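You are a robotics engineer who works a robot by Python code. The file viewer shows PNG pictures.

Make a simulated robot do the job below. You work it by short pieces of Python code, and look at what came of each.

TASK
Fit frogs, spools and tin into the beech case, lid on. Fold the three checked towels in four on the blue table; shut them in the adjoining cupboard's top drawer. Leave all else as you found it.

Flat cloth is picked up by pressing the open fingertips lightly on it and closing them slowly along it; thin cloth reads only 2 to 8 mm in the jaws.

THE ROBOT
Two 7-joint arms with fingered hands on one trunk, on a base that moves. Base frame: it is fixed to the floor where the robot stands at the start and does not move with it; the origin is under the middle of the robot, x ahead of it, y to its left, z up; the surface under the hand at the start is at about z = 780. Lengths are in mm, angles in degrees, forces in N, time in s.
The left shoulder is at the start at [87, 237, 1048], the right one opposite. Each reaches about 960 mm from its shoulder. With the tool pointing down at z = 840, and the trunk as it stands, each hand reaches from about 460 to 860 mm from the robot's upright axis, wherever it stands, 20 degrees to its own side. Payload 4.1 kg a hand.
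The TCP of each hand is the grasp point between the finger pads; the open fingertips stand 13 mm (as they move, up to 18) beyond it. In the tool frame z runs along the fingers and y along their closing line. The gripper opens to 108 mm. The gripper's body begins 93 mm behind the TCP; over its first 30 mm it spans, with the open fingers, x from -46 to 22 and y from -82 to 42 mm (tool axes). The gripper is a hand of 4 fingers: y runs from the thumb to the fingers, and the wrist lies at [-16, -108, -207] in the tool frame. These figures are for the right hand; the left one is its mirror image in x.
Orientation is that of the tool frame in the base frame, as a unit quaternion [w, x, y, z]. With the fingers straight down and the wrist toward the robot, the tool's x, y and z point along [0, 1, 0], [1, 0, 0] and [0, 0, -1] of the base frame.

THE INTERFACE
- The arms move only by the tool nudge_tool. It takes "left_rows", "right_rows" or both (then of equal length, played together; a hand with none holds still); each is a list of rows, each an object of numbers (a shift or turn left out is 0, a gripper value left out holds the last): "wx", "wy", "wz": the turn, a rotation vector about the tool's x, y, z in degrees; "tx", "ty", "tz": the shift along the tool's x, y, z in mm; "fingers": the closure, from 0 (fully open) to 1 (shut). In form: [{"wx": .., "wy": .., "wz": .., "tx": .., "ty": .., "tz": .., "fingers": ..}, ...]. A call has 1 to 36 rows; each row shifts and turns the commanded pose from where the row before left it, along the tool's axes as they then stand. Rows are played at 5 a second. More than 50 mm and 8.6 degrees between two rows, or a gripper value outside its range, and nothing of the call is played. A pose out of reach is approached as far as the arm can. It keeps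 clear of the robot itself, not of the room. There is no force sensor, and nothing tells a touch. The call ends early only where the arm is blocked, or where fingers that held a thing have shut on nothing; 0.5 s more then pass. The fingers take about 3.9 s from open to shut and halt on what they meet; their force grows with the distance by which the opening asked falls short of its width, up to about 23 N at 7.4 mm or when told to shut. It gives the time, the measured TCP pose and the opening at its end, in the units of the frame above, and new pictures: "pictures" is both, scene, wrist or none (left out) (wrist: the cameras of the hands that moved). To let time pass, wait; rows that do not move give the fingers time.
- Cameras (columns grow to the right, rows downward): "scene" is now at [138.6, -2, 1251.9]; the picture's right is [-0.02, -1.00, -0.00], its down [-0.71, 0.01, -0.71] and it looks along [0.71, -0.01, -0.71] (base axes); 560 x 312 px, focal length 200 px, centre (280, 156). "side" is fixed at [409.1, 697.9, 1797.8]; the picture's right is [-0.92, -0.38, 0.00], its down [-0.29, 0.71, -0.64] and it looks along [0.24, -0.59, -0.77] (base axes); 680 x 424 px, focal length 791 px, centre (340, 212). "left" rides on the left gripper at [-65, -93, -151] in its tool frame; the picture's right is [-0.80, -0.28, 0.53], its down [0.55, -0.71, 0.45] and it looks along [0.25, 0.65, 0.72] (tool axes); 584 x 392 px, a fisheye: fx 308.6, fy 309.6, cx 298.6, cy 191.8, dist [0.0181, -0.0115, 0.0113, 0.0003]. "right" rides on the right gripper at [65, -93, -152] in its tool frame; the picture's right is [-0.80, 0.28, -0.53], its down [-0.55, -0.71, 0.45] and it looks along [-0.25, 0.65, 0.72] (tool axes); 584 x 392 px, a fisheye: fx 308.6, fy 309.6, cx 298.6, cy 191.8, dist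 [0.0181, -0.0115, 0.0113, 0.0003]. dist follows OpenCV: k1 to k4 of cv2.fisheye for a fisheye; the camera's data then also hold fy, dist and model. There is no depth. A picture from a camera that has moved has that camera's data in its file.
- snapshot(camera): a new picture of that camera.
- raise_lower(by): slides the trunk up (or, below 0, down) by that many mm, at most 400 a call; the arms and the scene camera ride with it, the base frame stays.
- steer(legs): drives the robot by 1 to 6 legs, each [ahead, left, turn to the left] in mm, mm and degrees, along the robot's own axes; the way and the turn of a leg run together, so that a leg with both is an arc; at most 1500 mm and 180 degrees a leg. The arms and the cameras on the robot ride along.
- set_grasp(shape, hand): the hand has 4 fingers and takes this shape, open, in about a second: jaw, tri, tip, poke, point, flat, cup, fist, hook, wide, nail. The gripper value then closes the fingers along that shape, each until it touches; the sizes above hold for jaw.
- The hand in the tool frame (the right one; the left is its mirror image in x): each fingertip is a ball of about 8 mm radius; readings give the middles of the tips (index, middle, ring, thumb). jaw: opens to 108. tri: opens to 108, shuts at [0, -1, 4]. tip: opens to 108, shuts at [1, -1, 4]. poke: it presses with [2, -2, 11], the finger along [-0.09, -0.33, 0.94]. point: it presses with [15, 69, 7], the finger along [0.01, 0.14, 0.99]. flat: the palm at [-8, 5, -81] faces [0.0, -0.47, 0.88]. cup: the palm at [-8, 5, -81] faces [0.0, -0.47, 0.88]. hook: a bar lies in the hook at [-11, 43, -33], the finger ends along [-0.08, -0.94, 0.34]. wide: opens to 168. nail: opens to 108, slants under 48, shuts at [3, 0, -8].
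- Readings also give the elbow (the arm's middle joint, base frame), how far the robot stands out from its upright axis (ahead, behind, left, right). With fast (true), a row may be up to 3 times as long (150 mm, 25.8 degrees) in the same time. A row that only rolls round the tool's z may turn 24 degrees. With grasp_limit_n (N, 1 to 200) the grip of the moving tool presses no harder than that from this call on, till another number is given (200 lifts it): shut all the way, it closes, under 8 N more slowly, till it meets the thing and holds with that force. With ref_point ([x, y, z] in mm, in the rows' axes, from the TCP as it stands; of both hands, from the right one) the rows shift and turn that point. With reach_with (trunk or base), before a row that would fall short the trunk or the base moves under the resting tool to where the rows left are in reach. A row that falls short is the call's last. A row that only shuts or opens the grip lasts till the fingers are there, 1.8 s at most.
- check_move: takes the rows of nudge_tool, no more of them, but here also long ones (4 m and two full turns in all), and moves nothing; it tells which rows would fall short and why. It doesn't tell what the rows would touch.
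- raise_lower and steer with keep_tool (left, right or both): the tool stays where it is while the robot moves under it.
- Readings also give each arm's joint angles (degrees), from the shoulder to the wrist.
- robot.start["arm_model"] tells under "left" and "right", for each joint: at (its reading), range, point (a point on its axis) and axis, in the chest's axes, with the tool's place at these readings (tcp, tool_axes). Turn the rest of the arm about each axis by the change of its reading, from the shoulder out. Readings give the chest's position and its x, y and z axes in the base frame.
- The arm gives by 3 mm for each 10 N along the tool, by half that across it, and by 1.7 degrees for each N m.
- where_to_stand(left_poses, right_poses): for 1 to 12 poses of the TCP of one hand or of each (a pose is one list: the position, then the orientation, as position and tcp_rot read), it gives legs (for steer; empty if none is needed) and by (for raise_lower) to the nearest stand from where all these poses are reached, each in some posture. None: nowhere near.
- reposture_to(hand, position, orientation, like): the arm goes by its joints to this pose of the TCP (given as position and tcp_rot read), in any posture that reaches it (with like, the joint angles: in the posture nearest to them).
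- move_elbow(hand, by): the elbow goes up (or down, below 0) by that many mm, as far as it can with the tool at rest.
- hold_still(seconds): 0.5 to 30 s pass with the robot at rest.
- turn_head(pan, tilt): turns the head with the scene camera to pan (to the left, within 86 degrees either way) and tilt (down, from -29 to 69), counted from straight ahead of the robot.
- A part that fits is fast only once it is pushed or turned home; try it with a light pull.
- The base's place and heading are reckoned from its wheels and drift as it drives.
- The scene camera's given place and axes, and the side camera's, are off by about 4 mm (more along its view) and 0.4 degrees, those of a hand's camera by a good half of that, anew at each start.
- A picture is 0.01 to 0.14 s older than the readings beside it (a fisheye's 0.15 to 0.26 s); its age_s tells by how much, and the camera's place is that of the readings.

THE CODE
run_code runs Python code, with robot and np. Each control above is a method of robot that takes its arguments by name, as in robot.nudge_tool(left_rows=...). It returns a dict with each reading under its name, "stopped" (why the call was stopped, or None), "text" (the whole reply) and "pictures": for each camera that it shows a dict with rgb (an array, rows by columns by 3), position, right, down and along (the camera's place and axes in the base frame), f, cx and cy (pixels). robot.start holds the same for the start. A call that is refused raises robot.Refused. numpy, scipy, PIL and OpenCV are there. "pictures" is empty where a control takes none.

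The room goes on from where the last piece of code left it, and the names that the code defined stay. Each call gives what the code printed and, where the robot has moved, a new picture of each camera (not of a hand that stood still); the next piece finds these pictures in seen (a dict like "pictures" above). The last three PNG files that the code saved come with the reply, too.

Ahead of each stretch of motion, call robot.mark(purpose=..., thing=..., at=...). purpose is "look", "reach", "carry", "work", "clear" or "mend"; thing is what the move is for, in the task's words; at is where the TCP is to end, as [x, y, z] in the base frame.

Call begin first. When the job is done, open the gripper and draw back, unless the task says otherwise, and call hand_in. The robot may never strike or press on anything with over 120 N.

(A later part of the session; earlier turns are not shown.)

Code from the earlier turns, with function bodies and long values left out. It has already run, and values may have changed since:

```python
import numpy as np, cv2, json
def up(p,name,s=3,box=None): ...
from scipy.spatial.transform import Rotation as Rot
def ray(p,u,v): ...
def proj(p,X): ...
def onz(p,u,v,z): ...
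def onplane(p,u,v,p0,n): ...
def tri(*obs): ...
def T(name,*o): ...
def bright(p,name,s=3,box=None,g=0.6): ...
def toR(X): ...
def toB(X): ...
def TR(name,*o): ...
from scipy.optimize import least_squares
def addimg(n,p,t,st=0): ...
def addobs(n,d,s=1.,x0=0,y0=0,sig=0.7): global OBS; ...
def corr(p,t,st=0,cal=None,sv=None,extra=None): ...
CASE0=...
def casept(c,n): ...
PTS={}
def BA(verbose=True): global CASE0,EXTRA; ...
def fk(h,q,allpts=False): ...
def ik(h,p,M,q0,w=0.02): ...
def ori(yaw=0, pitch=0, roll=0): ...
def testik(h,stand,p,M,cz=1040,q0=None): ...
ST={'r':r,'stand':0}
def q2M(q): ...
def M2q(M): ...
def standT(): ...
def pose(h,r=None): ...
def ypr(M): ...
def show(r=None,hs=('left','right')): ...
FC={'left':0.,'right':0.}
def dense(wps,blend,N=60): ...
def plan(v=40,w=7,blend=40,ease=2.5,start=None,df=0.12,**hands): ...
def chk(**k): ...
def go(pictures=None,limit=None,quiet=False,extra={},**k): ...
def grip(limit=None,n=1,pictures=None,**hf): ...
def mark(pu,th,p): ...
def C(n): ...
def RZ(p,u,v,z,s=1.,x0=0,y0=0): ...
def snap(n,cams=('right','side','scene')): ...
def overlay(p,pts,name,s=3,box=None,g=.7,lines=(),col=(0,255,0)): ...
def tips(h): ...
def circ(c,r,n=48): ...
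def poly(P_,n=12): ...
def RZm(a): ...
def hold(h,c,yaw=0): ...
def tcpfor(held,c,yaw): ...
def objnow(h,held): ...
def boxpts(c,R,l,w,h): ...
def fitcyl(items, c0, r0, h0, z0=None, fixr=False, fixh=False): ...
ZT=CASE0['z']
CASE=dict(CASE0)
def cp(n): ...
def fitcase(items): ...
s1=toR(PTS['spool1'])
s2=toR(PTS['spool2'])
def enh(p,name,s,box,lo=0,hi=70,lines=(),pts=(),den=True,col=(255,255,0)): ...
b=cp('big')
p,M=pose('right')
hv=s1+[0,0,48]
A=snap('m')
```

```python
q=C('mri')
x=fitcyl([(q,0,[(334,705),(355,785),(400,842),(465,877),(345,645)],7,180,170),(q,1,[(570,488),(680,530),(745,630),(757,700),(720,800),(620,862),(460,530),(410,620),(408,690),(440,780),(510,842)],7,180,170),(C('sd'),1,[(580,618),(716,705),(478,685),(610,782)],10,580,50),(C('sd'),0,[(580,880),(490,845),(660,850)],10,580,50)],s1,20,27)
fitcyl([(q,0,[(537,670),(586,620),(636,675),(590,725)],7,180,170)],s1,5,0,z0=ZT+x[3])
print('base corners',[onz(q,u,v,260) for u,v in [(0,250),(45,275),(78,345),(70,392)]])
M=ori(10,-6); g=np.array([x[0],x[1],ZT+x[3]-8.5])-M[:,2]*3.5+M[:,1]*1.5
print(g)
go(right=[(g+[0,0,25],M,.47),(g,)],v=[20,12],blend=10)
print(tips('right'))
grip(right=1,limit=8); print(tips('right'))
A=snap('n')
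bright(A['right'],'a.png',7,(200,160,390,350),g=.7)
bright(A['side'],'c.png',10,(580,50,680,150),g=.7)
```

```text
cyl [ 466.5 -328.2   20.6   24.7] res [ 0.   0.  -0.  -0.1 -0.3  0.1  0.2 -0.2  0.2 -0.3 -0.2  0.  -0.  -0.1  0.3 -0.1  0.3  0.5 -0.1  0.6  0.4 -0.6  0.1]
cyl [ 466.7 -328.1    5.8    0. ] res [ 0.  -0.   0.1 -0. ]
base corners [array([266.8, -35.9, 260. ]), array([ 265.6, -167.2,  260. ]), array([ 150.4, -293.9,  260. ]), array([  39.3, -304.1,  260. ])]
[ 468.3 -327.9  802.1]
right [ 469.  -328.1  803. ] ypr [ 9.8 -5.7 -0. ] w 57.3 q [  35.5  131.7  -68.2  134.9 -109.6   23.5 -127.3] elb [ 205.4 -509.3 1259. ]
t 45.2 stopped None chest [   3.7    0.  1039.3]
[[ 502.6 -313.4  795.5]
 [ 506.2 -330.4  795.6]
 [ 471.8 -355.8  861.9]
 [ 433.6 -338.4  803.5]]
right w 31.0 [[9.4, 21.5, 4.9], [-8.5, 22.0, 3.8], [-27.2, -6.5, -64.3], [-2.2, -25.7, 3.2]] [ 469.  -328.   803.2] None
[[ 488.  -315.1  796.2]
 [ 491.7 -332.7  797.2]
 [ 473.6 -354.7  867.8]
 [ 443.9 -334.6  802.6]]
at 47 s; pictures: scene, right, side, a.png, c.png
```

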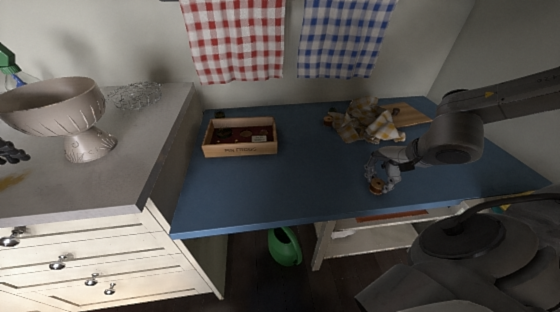

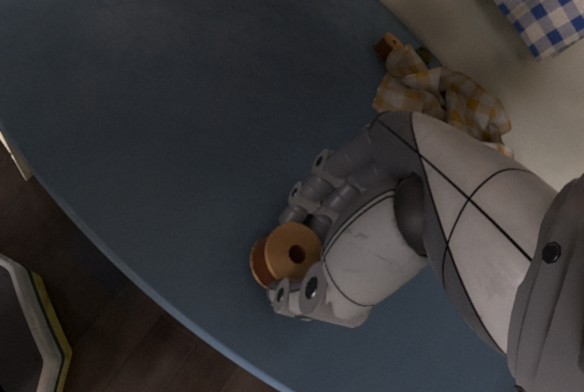

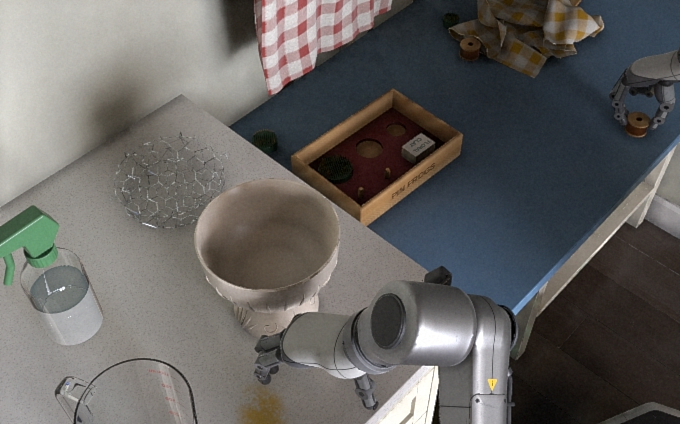

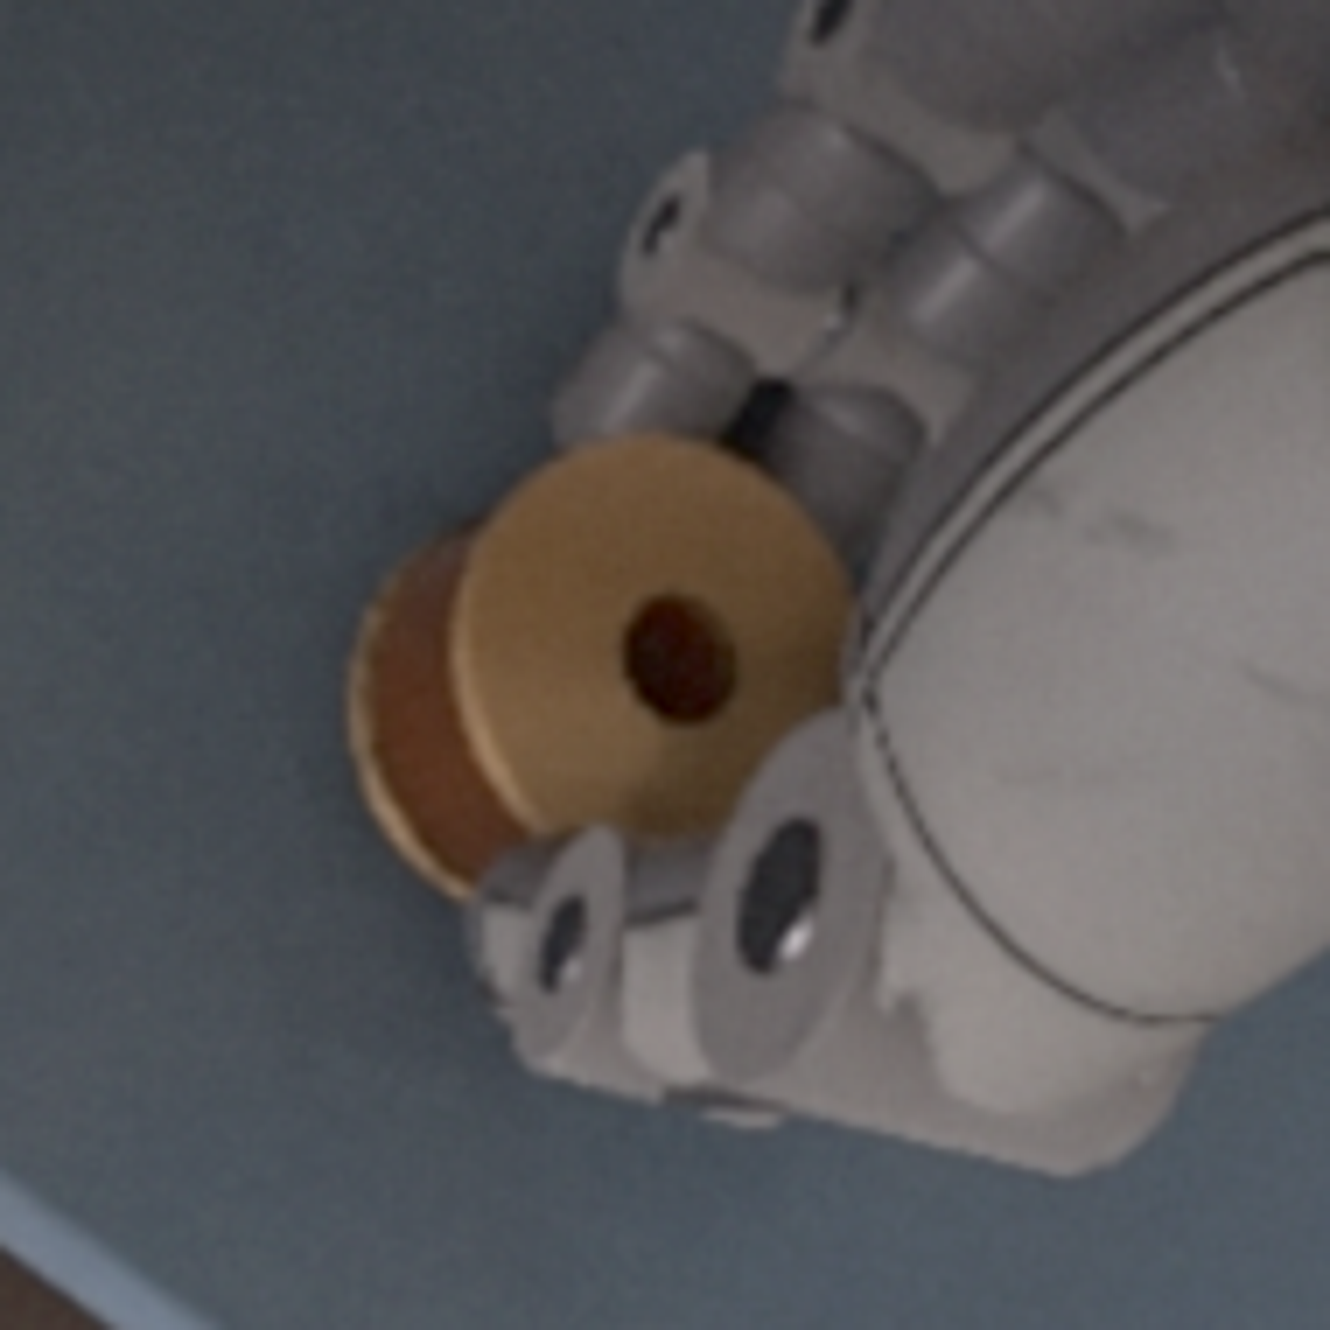

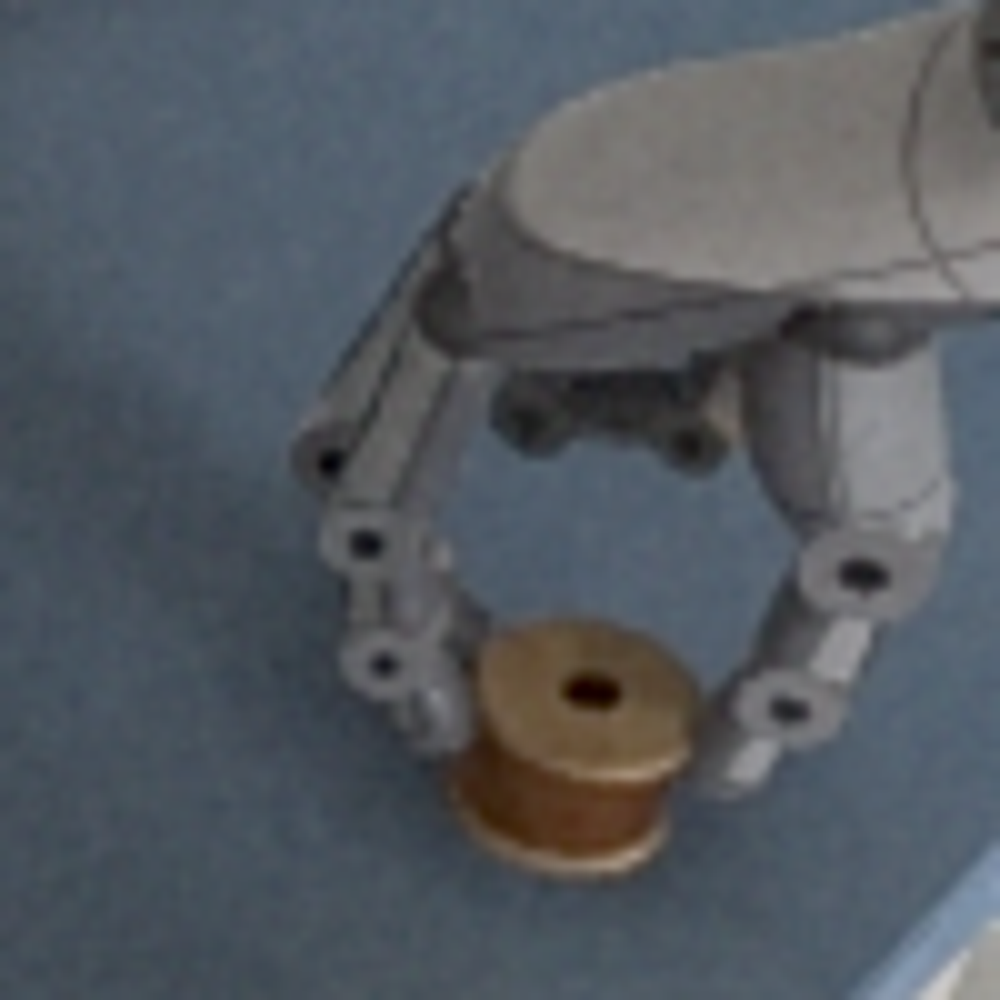

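```python
q=C('nri')
x=fitcyl([(q,0,[(347,700),(365,790),(410,860),(455,897),(365,615)],7,200,160),(q,1,[(640,433),(740,455),(820,530),(850,590),(540,465),(480,540),(463,640),(485,740),(530,820)],7,200,160)],s1,20.6,24.7,fixr=True)
print(RZ(q,680,659,ZT+24.7,7,200,160))
HS=hold('right',(x[0],x[1],ZT)); print(HS[0])
p0,M0=pose('right')
pg=cp('peg1')
p1,M1=tcpfor(HS,pg+[0,0,38],17); print(p1,ypr(M1))
mark('carry','spool',p1-[0,0,52])
go(right=[(p0+[10,10,60],),((620,-40,880),RZm(10)@M0),(p1,M1)],blend=[40,80])
A=snap('o')
c,R=objnow('right',HS);print(c)
overlay(C('ori'),[cp('peg1'),cp('peg2'),cp('BLt'),cp('BLi'),cp('FLt')],'a.png',6,(130,150,380,380),g=.55,lines=[circ(c,20.6),circ(c+[0,0,24.7],5.8)])
bright(A['side'],'c.png',9,(290,110,440,240),g=.6)
```

```text
cyl [ 467.5 -328.6   20.6   24.4] res [ 0.3  0.3  0.1 -0.1  0.  -0.2  0.4 -0.3 -1.  -0.   0.  -0.5 -0.8 -0.2]
[ 467.5 -328.5  807.3]
[-0.4  0.4 20.7]
[718.8 141.7 873.8] [26.8 -5.7 -0. ]
right [716.6 142.5 873.1] ypr [27.1 -5.8  0. ] w 31.7 q [  74.5   44.3  -50.4   80.3 -118.7   81.9 -140.3] elb [ 548.2 -226.1 1029. ]
t 51.8 stopped None chest [   5.2    2.  1039.4]
[715.2 141.4 852.5]
at 52 s; pictures: scene, right, side, a.png, c.png
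```

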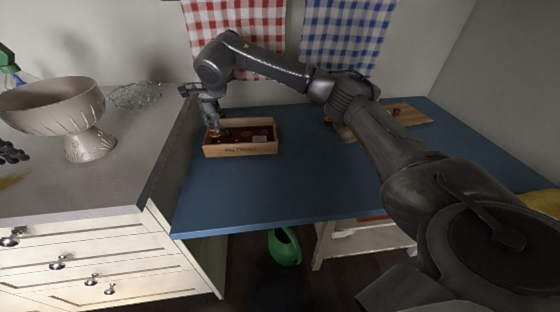

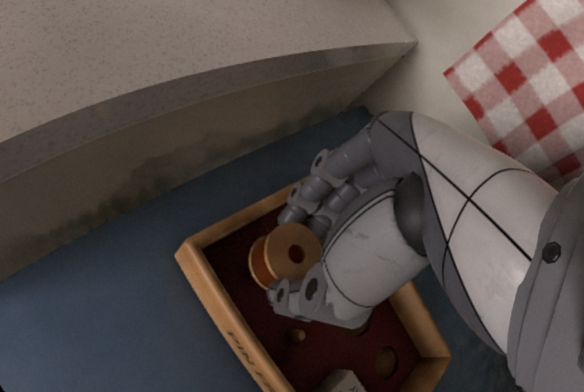

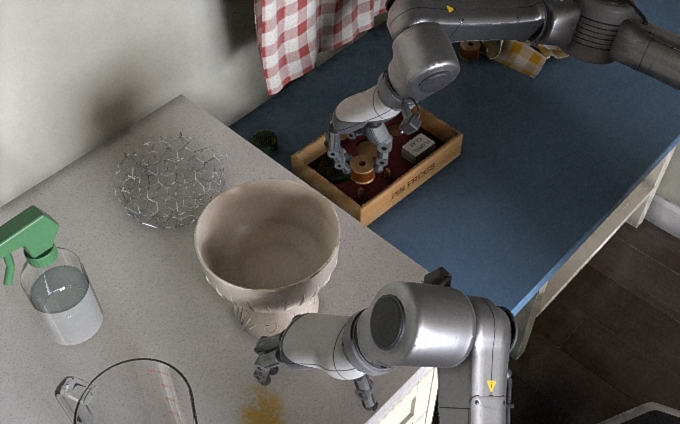

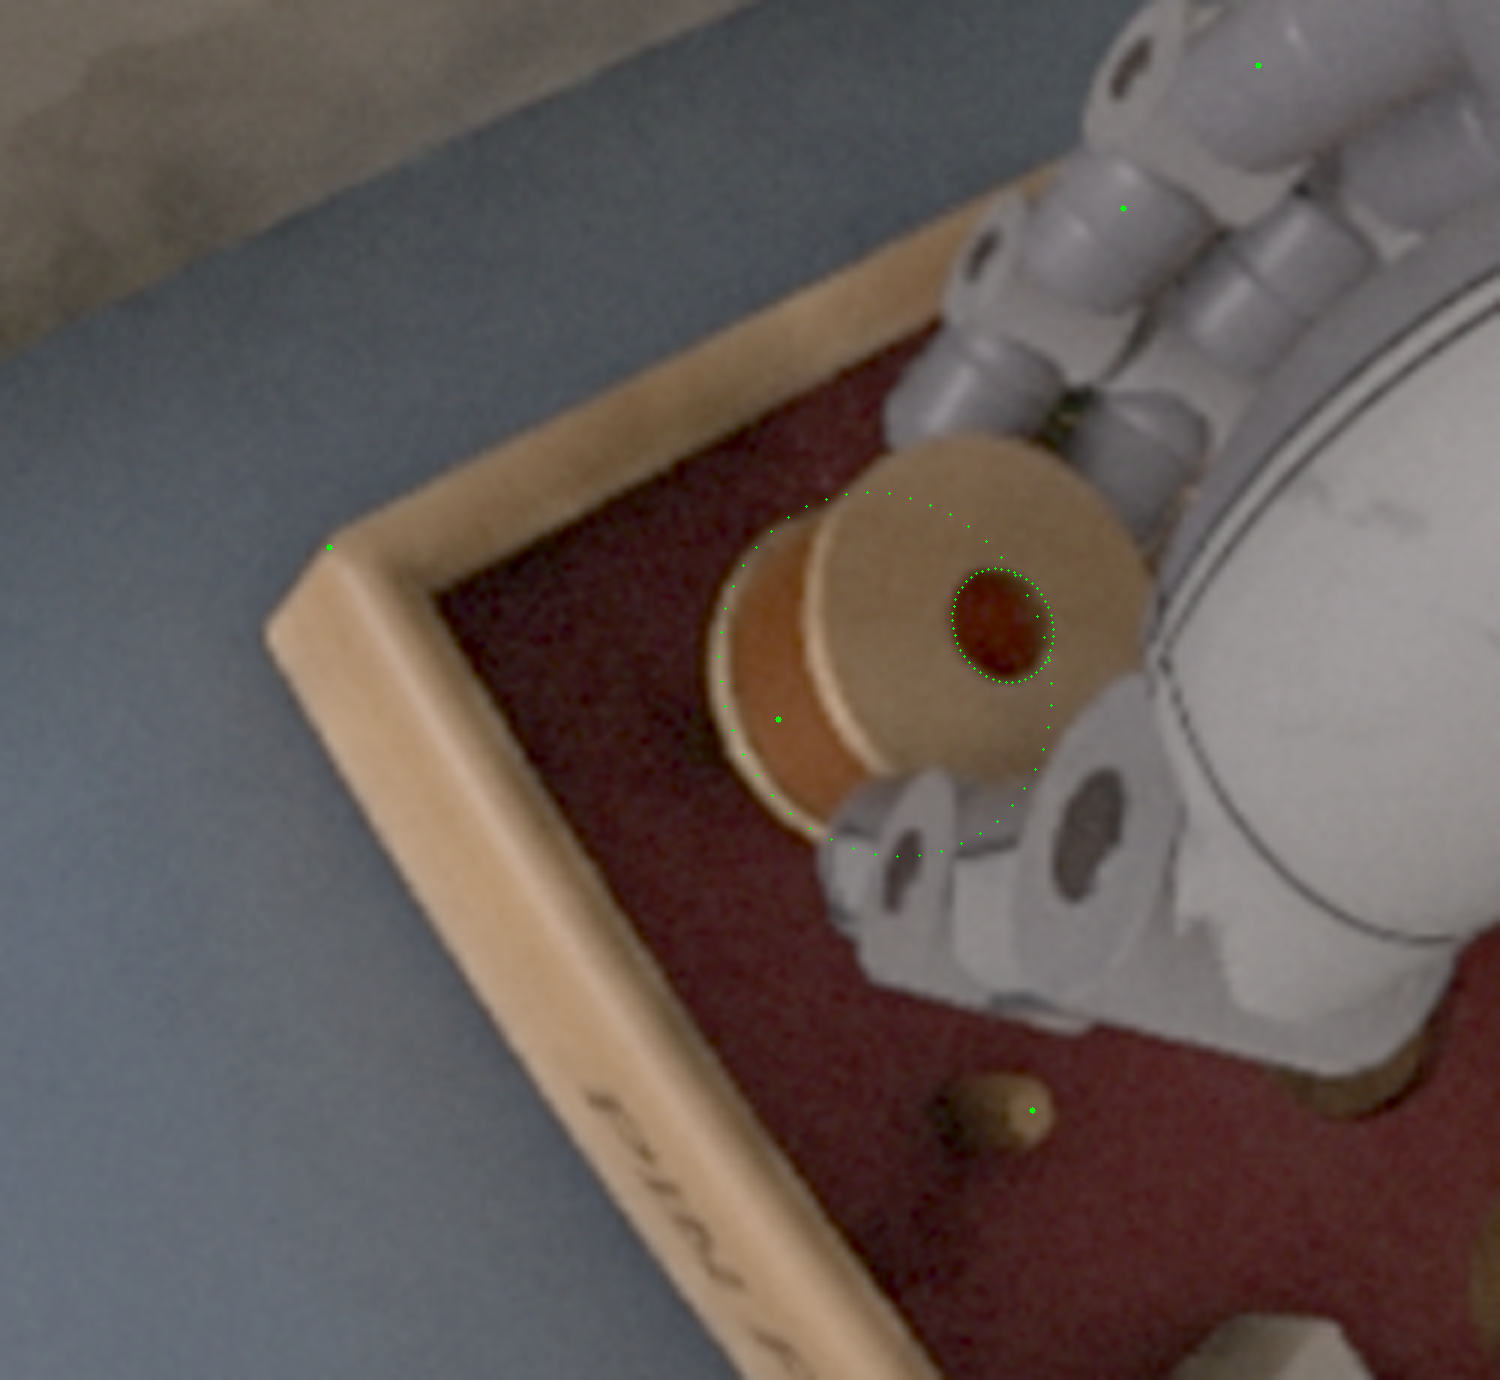

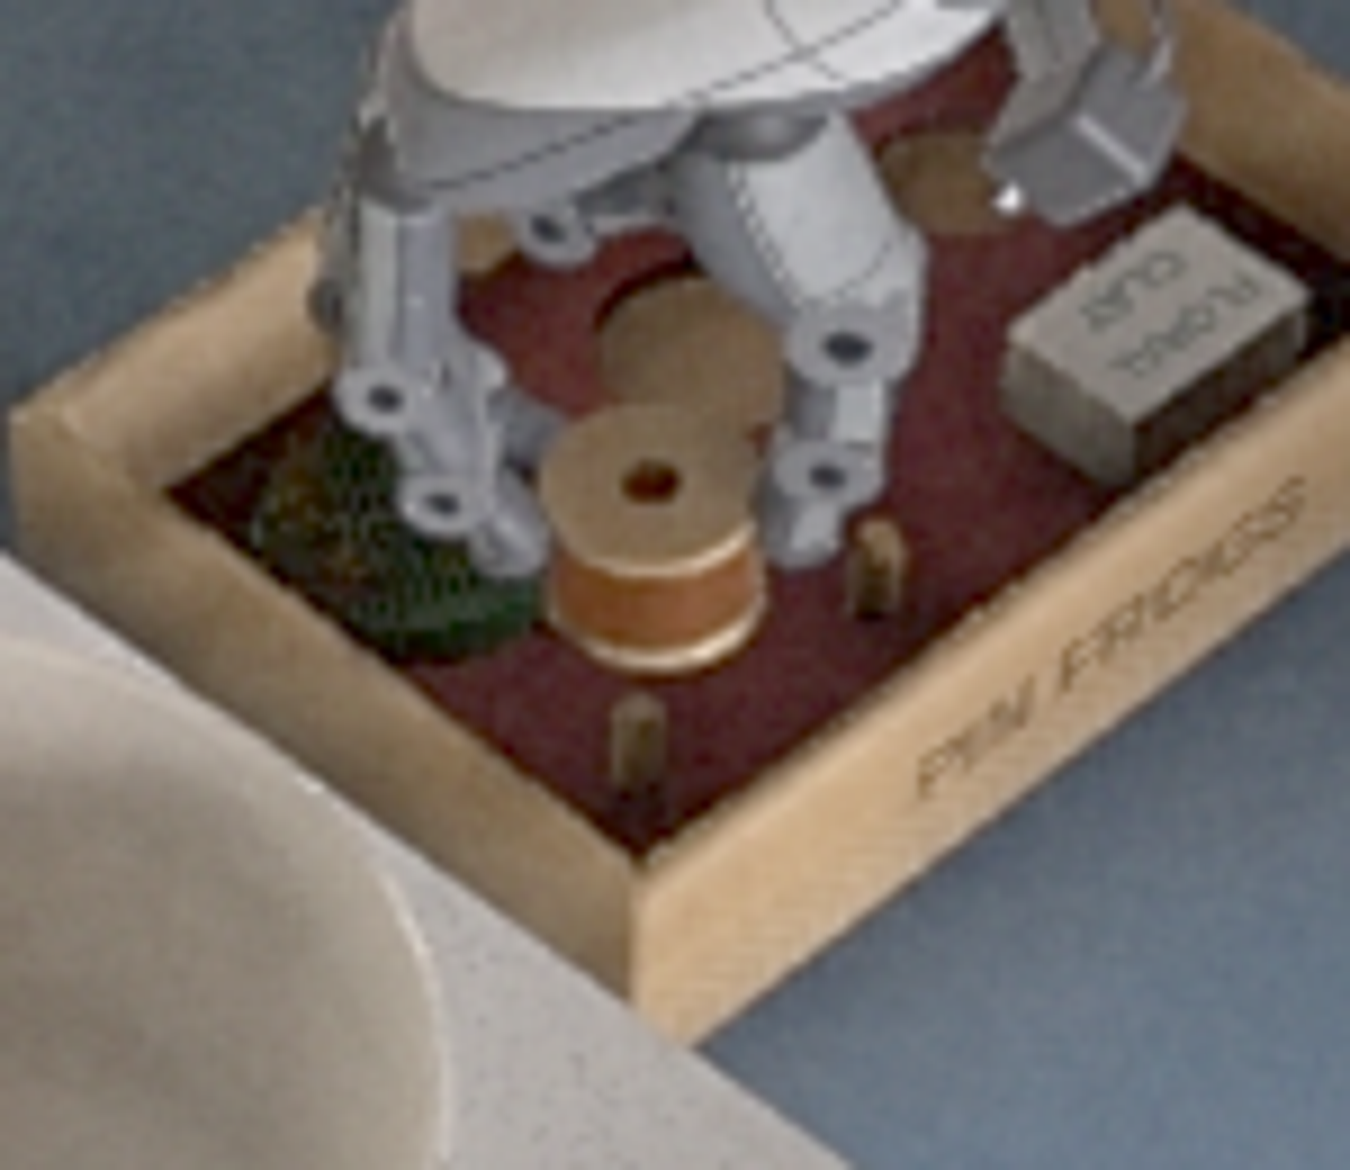

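```python
q=C('ori');sdq=C('sd')
top,e=tri((q,998/6+130,624/6+150),(sdq,652/9+290,481/9+110));top=toR(top);print(top,e)
x=fitcyl([(q,0,[(707,660),(718,590),(760,540),(720,745),(760,805),(815,843)],6,130,150),(sdq,0,[(660,674),(590,652),(740,648),(765,605)],9,290,110)],c,20.6,0,z0=top[2]-24.7,fixr=True)
print(RZ(q,1030,1110,815.2,6,130,150),cp('peg2'),RZ(sdq,640,705,815.2,9,290,110),pg)
```

```text
[714.7 142.  878.3] [0.5, 0.5]
cyl [713.  141.9  20.6   0. ] res [-0.3  0.3 -0.8  0.3  0.1 -0.5  1.   0.3  0.4 -0.6]
[713.9  78.7 815.2] [714.2  78.4 815.2] [718.3 140.4 815.2] [717.5 140.7 815.2]
at 52 s; pictures: none, as the robot has not moved
```

```python
p,M=pose('right'); bot=np.array([713.0,141.9,853.6])
Rc=Rot.from_euler('y',-2,degrees=True).as_matrix()
def tgt(b): return np.array(b)+Rc@(p-bot)
go(right=[(tgt([717.3,140.8,824]),Rc@M),(tgt([717.3,140.8,802]),)],v=[12,6],blend=4,ease=1.5)
A=snap('p')
overlay(C('pri'),[cp('peg2'),cp('FLt')],'a.png',5,(100,130,400,390),g=.55)
bright(A['side'],'c.png',9,(290,110,440,240),g=.6)
```

```text
right [720.4 141.7 821.8] ypr [26.9 -4.3 -0.9] w 32.0 q [  70.3   43.6  -51.7   81.7 -123.5   77.7 -138.8] elb [ 544.6 -230.7 1000. ]
t 53.9 stopped None chest [   5.2    2.  1038.8]
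at 54 s; pictures: scene, right, side, a.png, c.png
```

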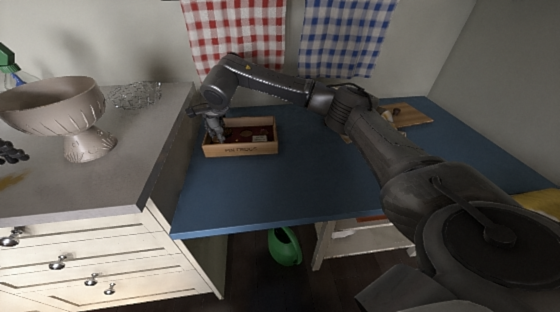

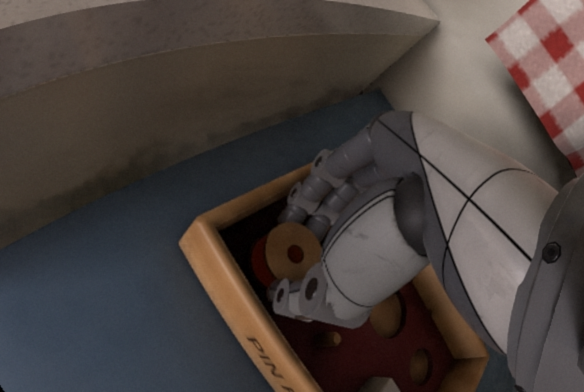

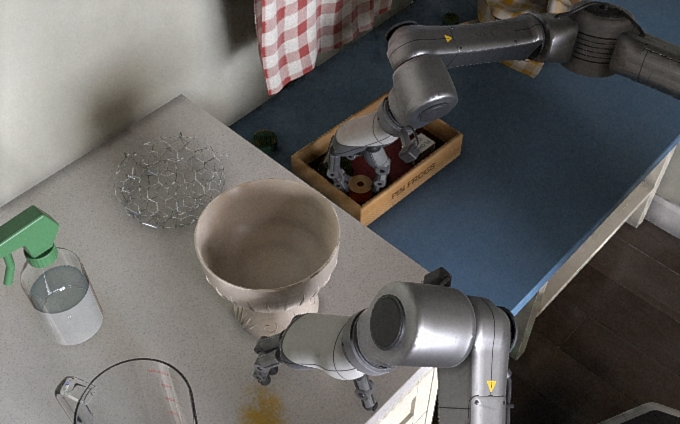

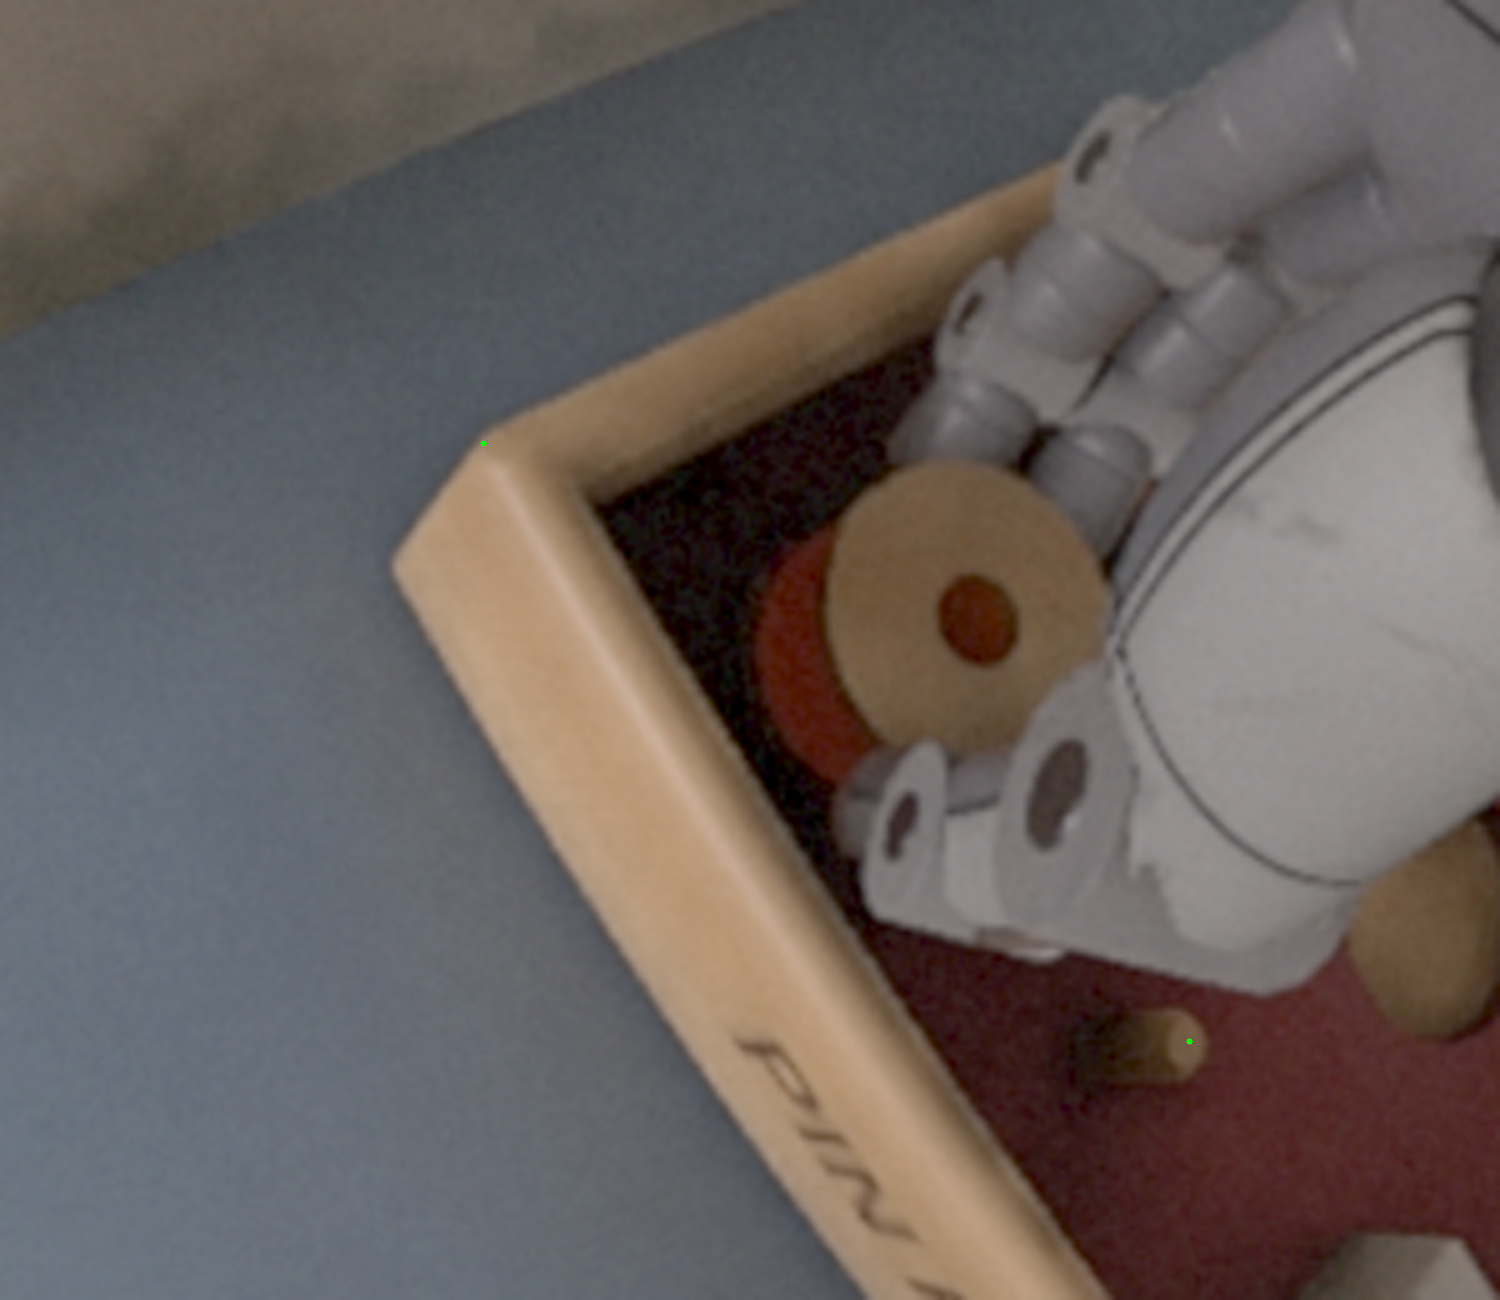

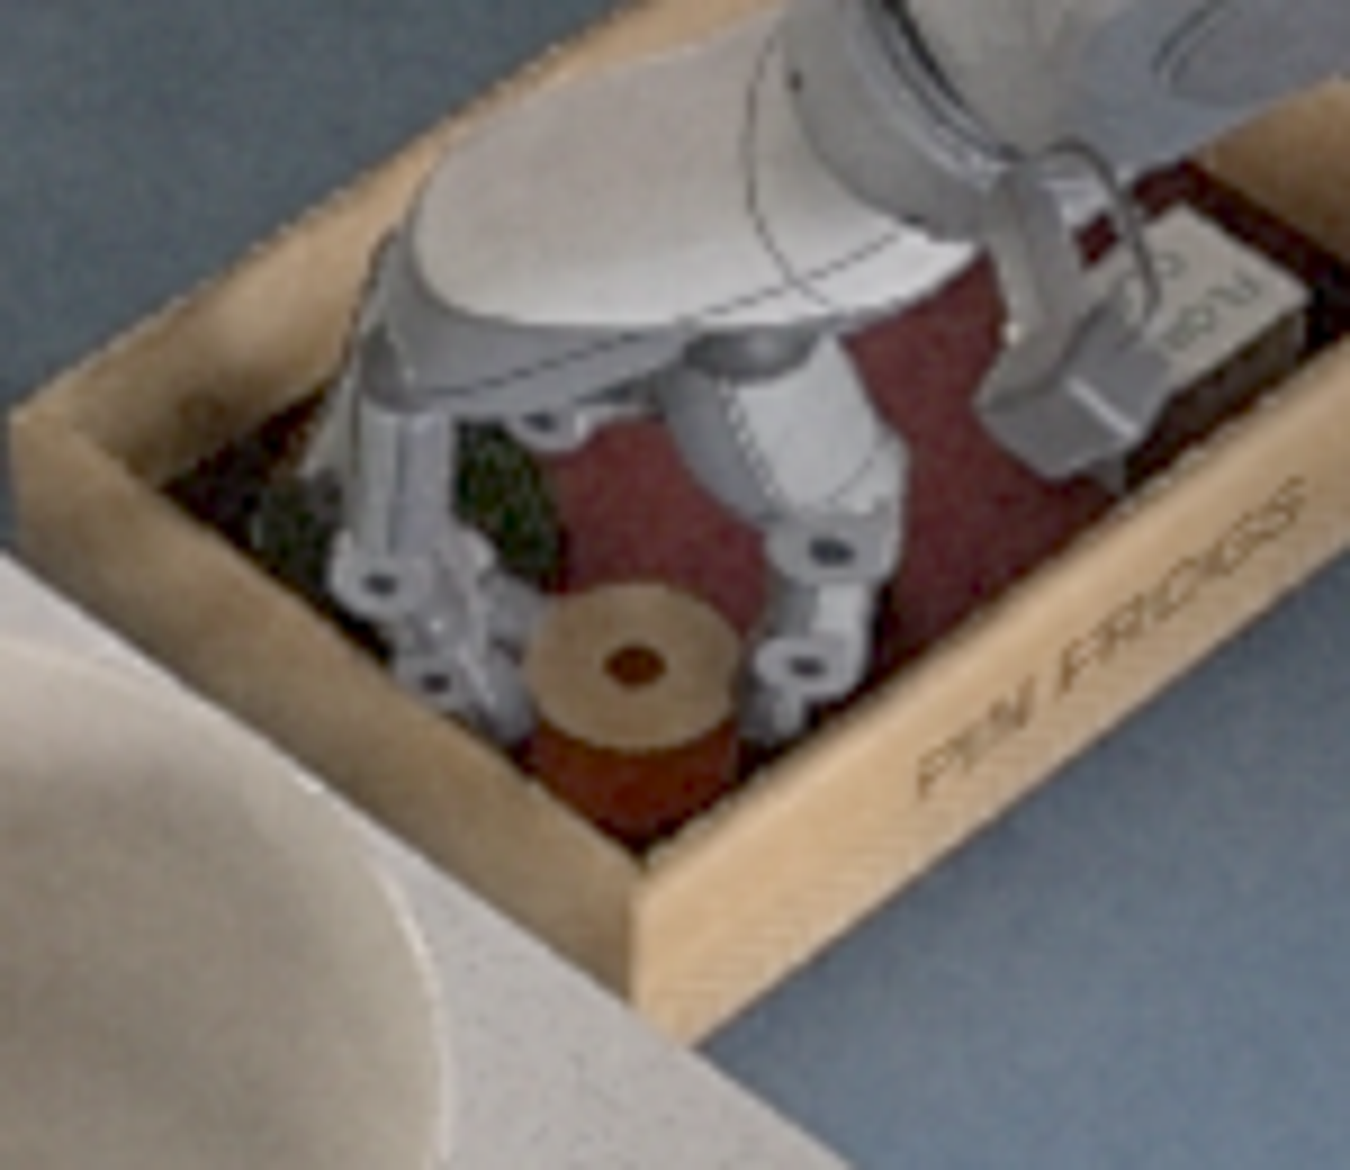

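```python
p,M=pose('right')
go(right=[(p-[0,0,3.5],)],v=4,ease=0,quiet=True)
mark('clear','spool',p+[0,0,45])
r=robot.nudge_tool(right_rows=[dict(fingers=0.60)]);ST['r']=r;FC['right']=.60;print(r['right_grip_width'])
p,M=pose('right')
hv=np.array([812,-290,856.])
chk(right=[(p+[0,0,55],),((770,-120,875),ori(10,-3),.5),(hv,ori(-5,-3),.47),(hv+[8,-4,-55],)])
go(right=[(p+[0,0,48],)],v=18)
A=snap('q')
overlay(C('qri'),[cp('peg2'),cp('FLt'),cp('peg1')+[0,0,3.6]],'a.png',5,(100,130,400,390),g=.55)
bright(A['side'],'c.png',9,(290,110,440,240),g=.6)
```

```text
42.6
16 rows: every row is in reach
right fingertips at the last pose, as now bent (base frame): [[698.0, -565.0, 795.0], [689.0, -581.0, 794.0], [653.0, -584.0, 868.0], [639.0, -550.0, 798.0]]
right [720.7 141.7 867. ] ypr [26.9 -4.3 -0.9] w 42.2 q [  74.    44.6  -50.8   81.3 -120.6   80.7 -139.7] elb [ 548.  -228.3 1026. ]
t 57.5 stopped None chest [   5.1    2.  1038.8]
at 58 s; pictures: scene, right, side, a.png, c.png
```

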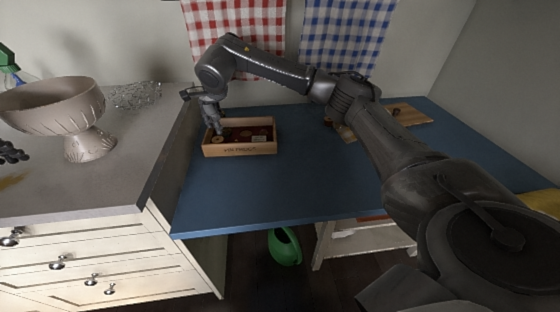

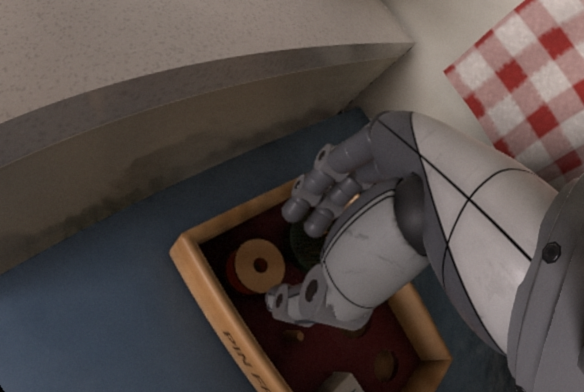

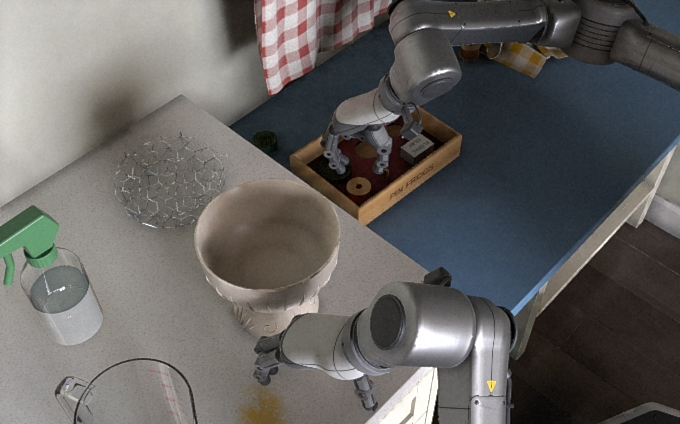

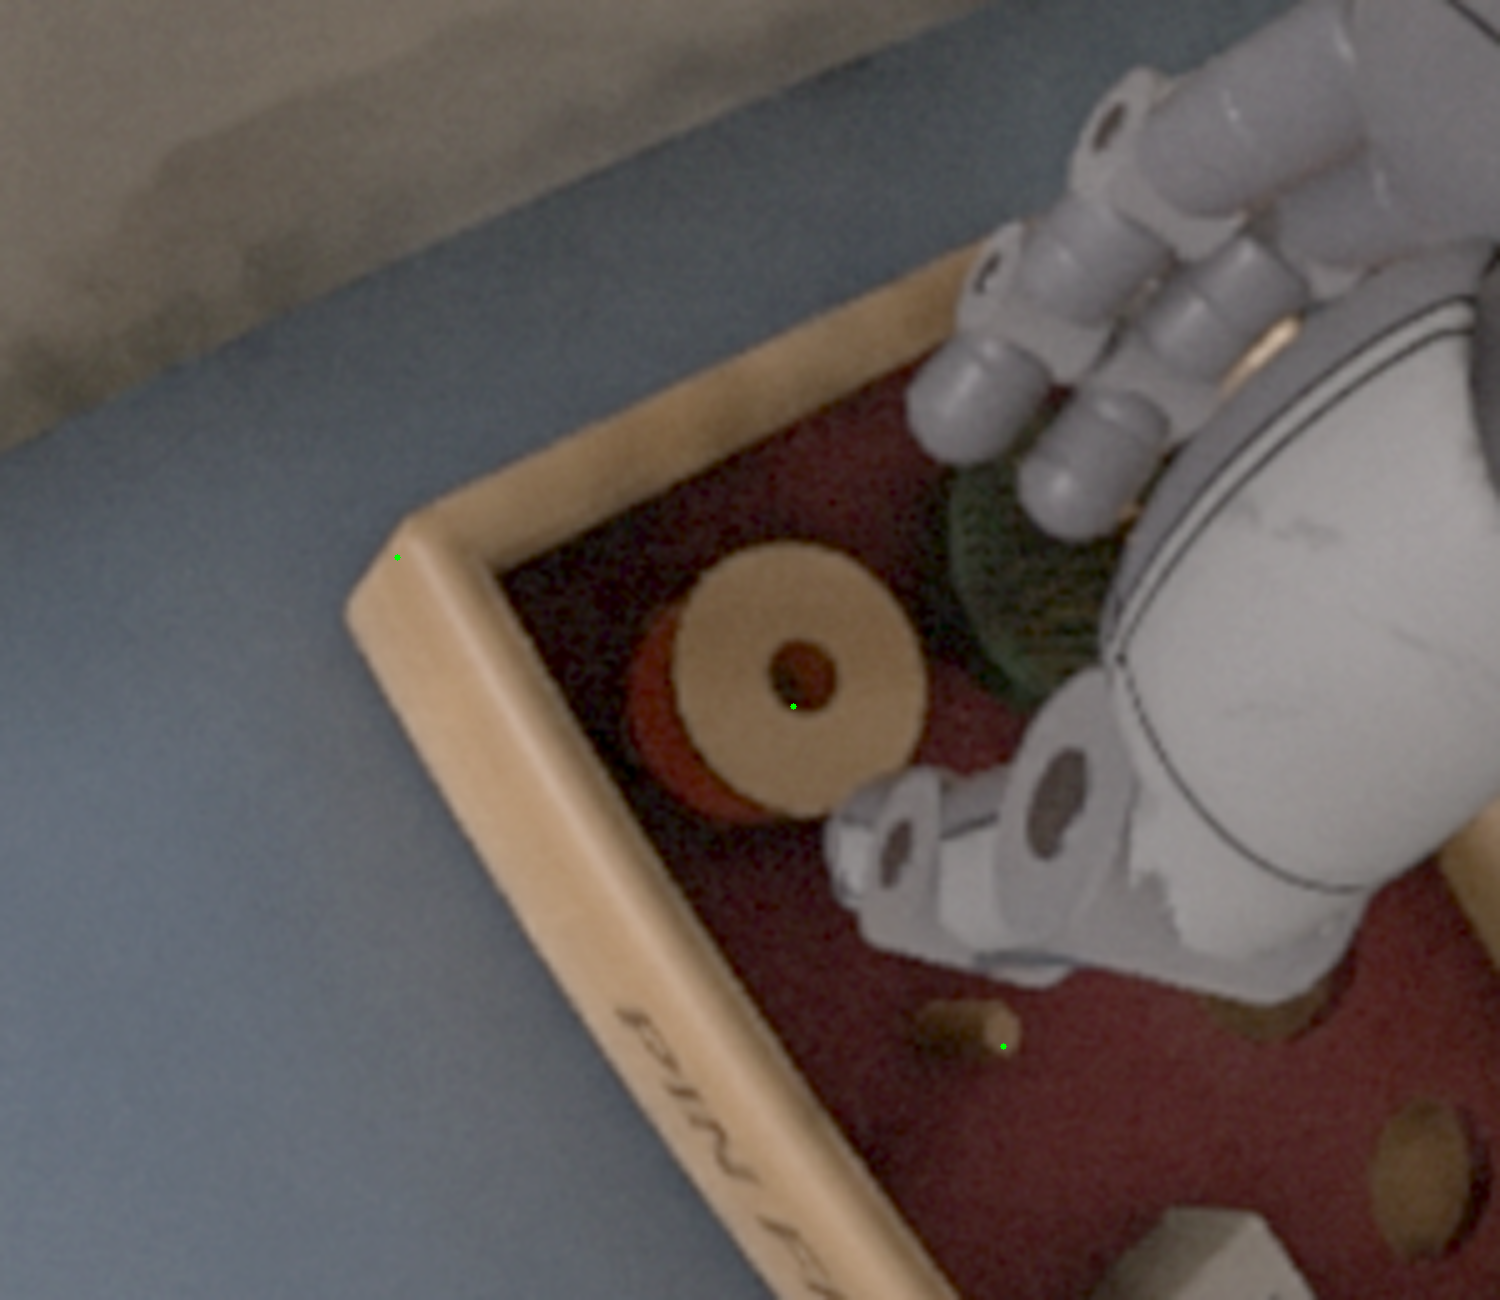

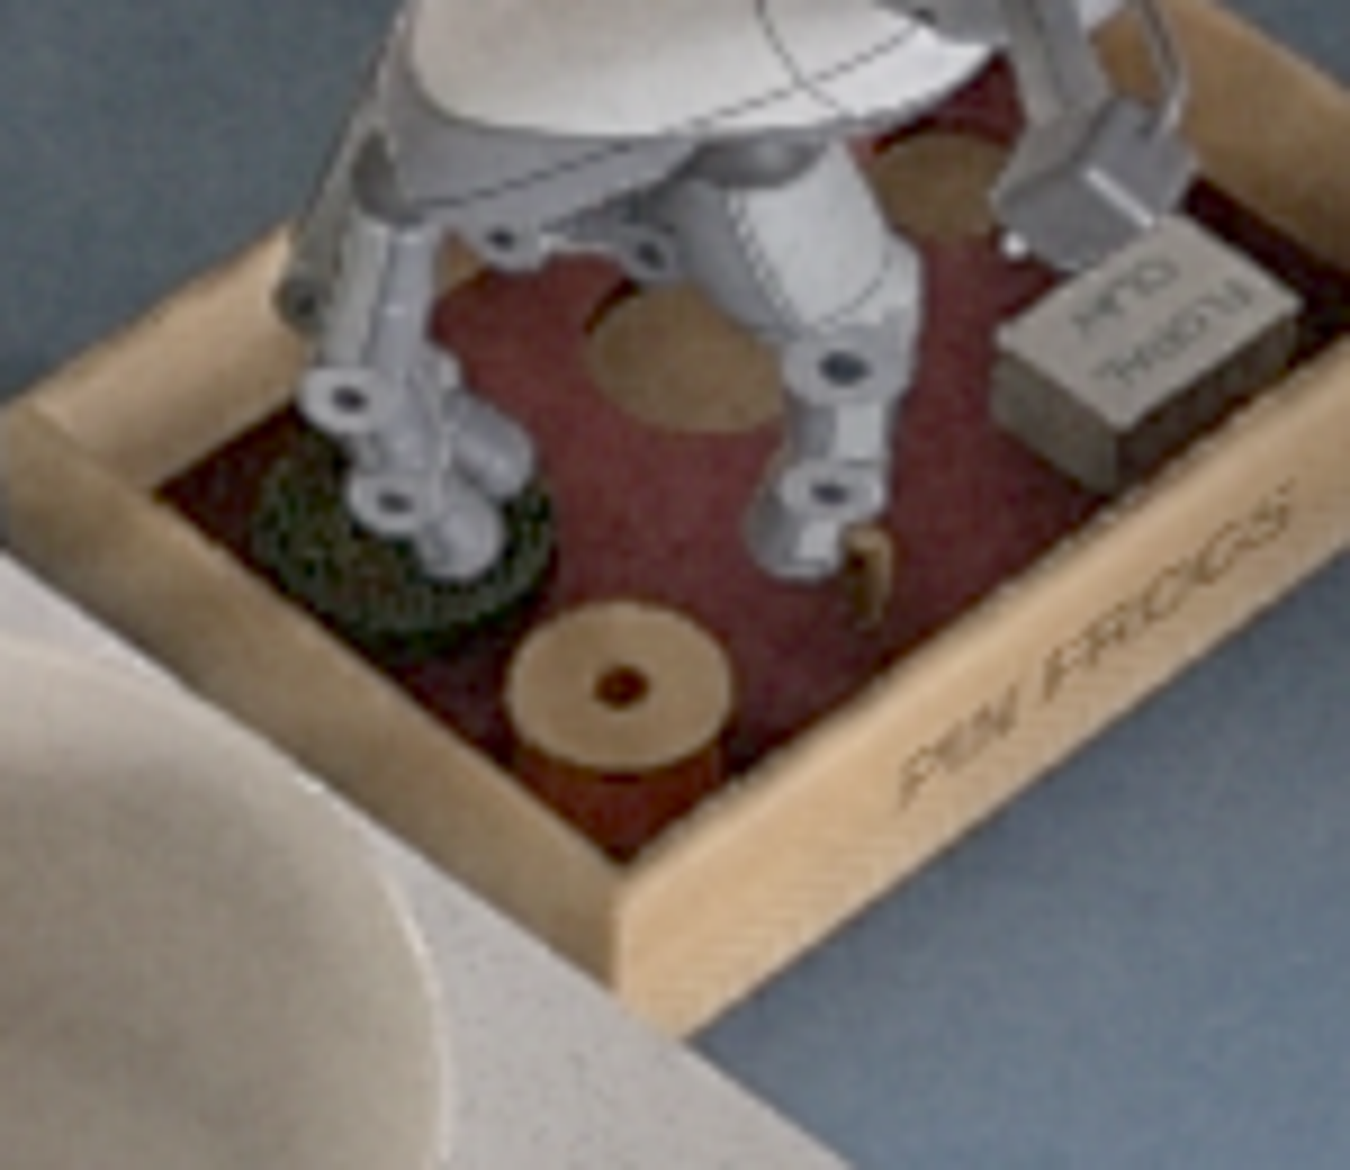

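```python
q=C('qri')
X,e=tri((q,803/5+100,676/5+130),(C('sd'),622/9+290,684/9+110));print('spool top',toR(X),e)
fitcase([(q,dict(peg2=(1001,1030),FLt=(409,517),FLb=(345,607),small=(1427,1178)),5,100,130),(C('sd'),dict(peg2=(870,538),BLt=(3,410),FLt=(620,897)),9,290,110)])
print(cp('peg1'),cp('peg2'))
mark('reach','second spool',hv)
go(right=[((760,-120,875),ori(10,-3),.5),(hv,ori(-5,-3),.47)],blend=100)
A=snap('r')
bright(A['right'],'a.png',6,(170,140,400,360),g=.7)
bright(A['side'],'c.png',10,(420,0,530,100),g=.7)
bright(C('asi'),'b.png',12,(430,0,520,80),g=.7)
```

```text
spool top [719.7 143.9 822.7] [0.0, 0.0]
case [753.3  61.   -4.2] [-0.1 -0.4 -0.2  0.8  0.5 -0.  -0.   0.5 -0.9  0.1 -0.1 -0.  -0.5  1.3]
[720.3 143.2 815.2] [715.8  81.  815.2]
right [ 811.6 -290.2  854.9] ypr [-5.  -2.6  0.3] w 56.0 q [  49.2   83.5  -40.5   78.4 -108.7   66.5 -145.4] elb [ 424.7 -473.7 1056. ]
t 61.3 stopped None chest [   4.8    0.4 1038.3]
at 61 s; pictures: scene, right, side, a.png, c.png, b.png
```

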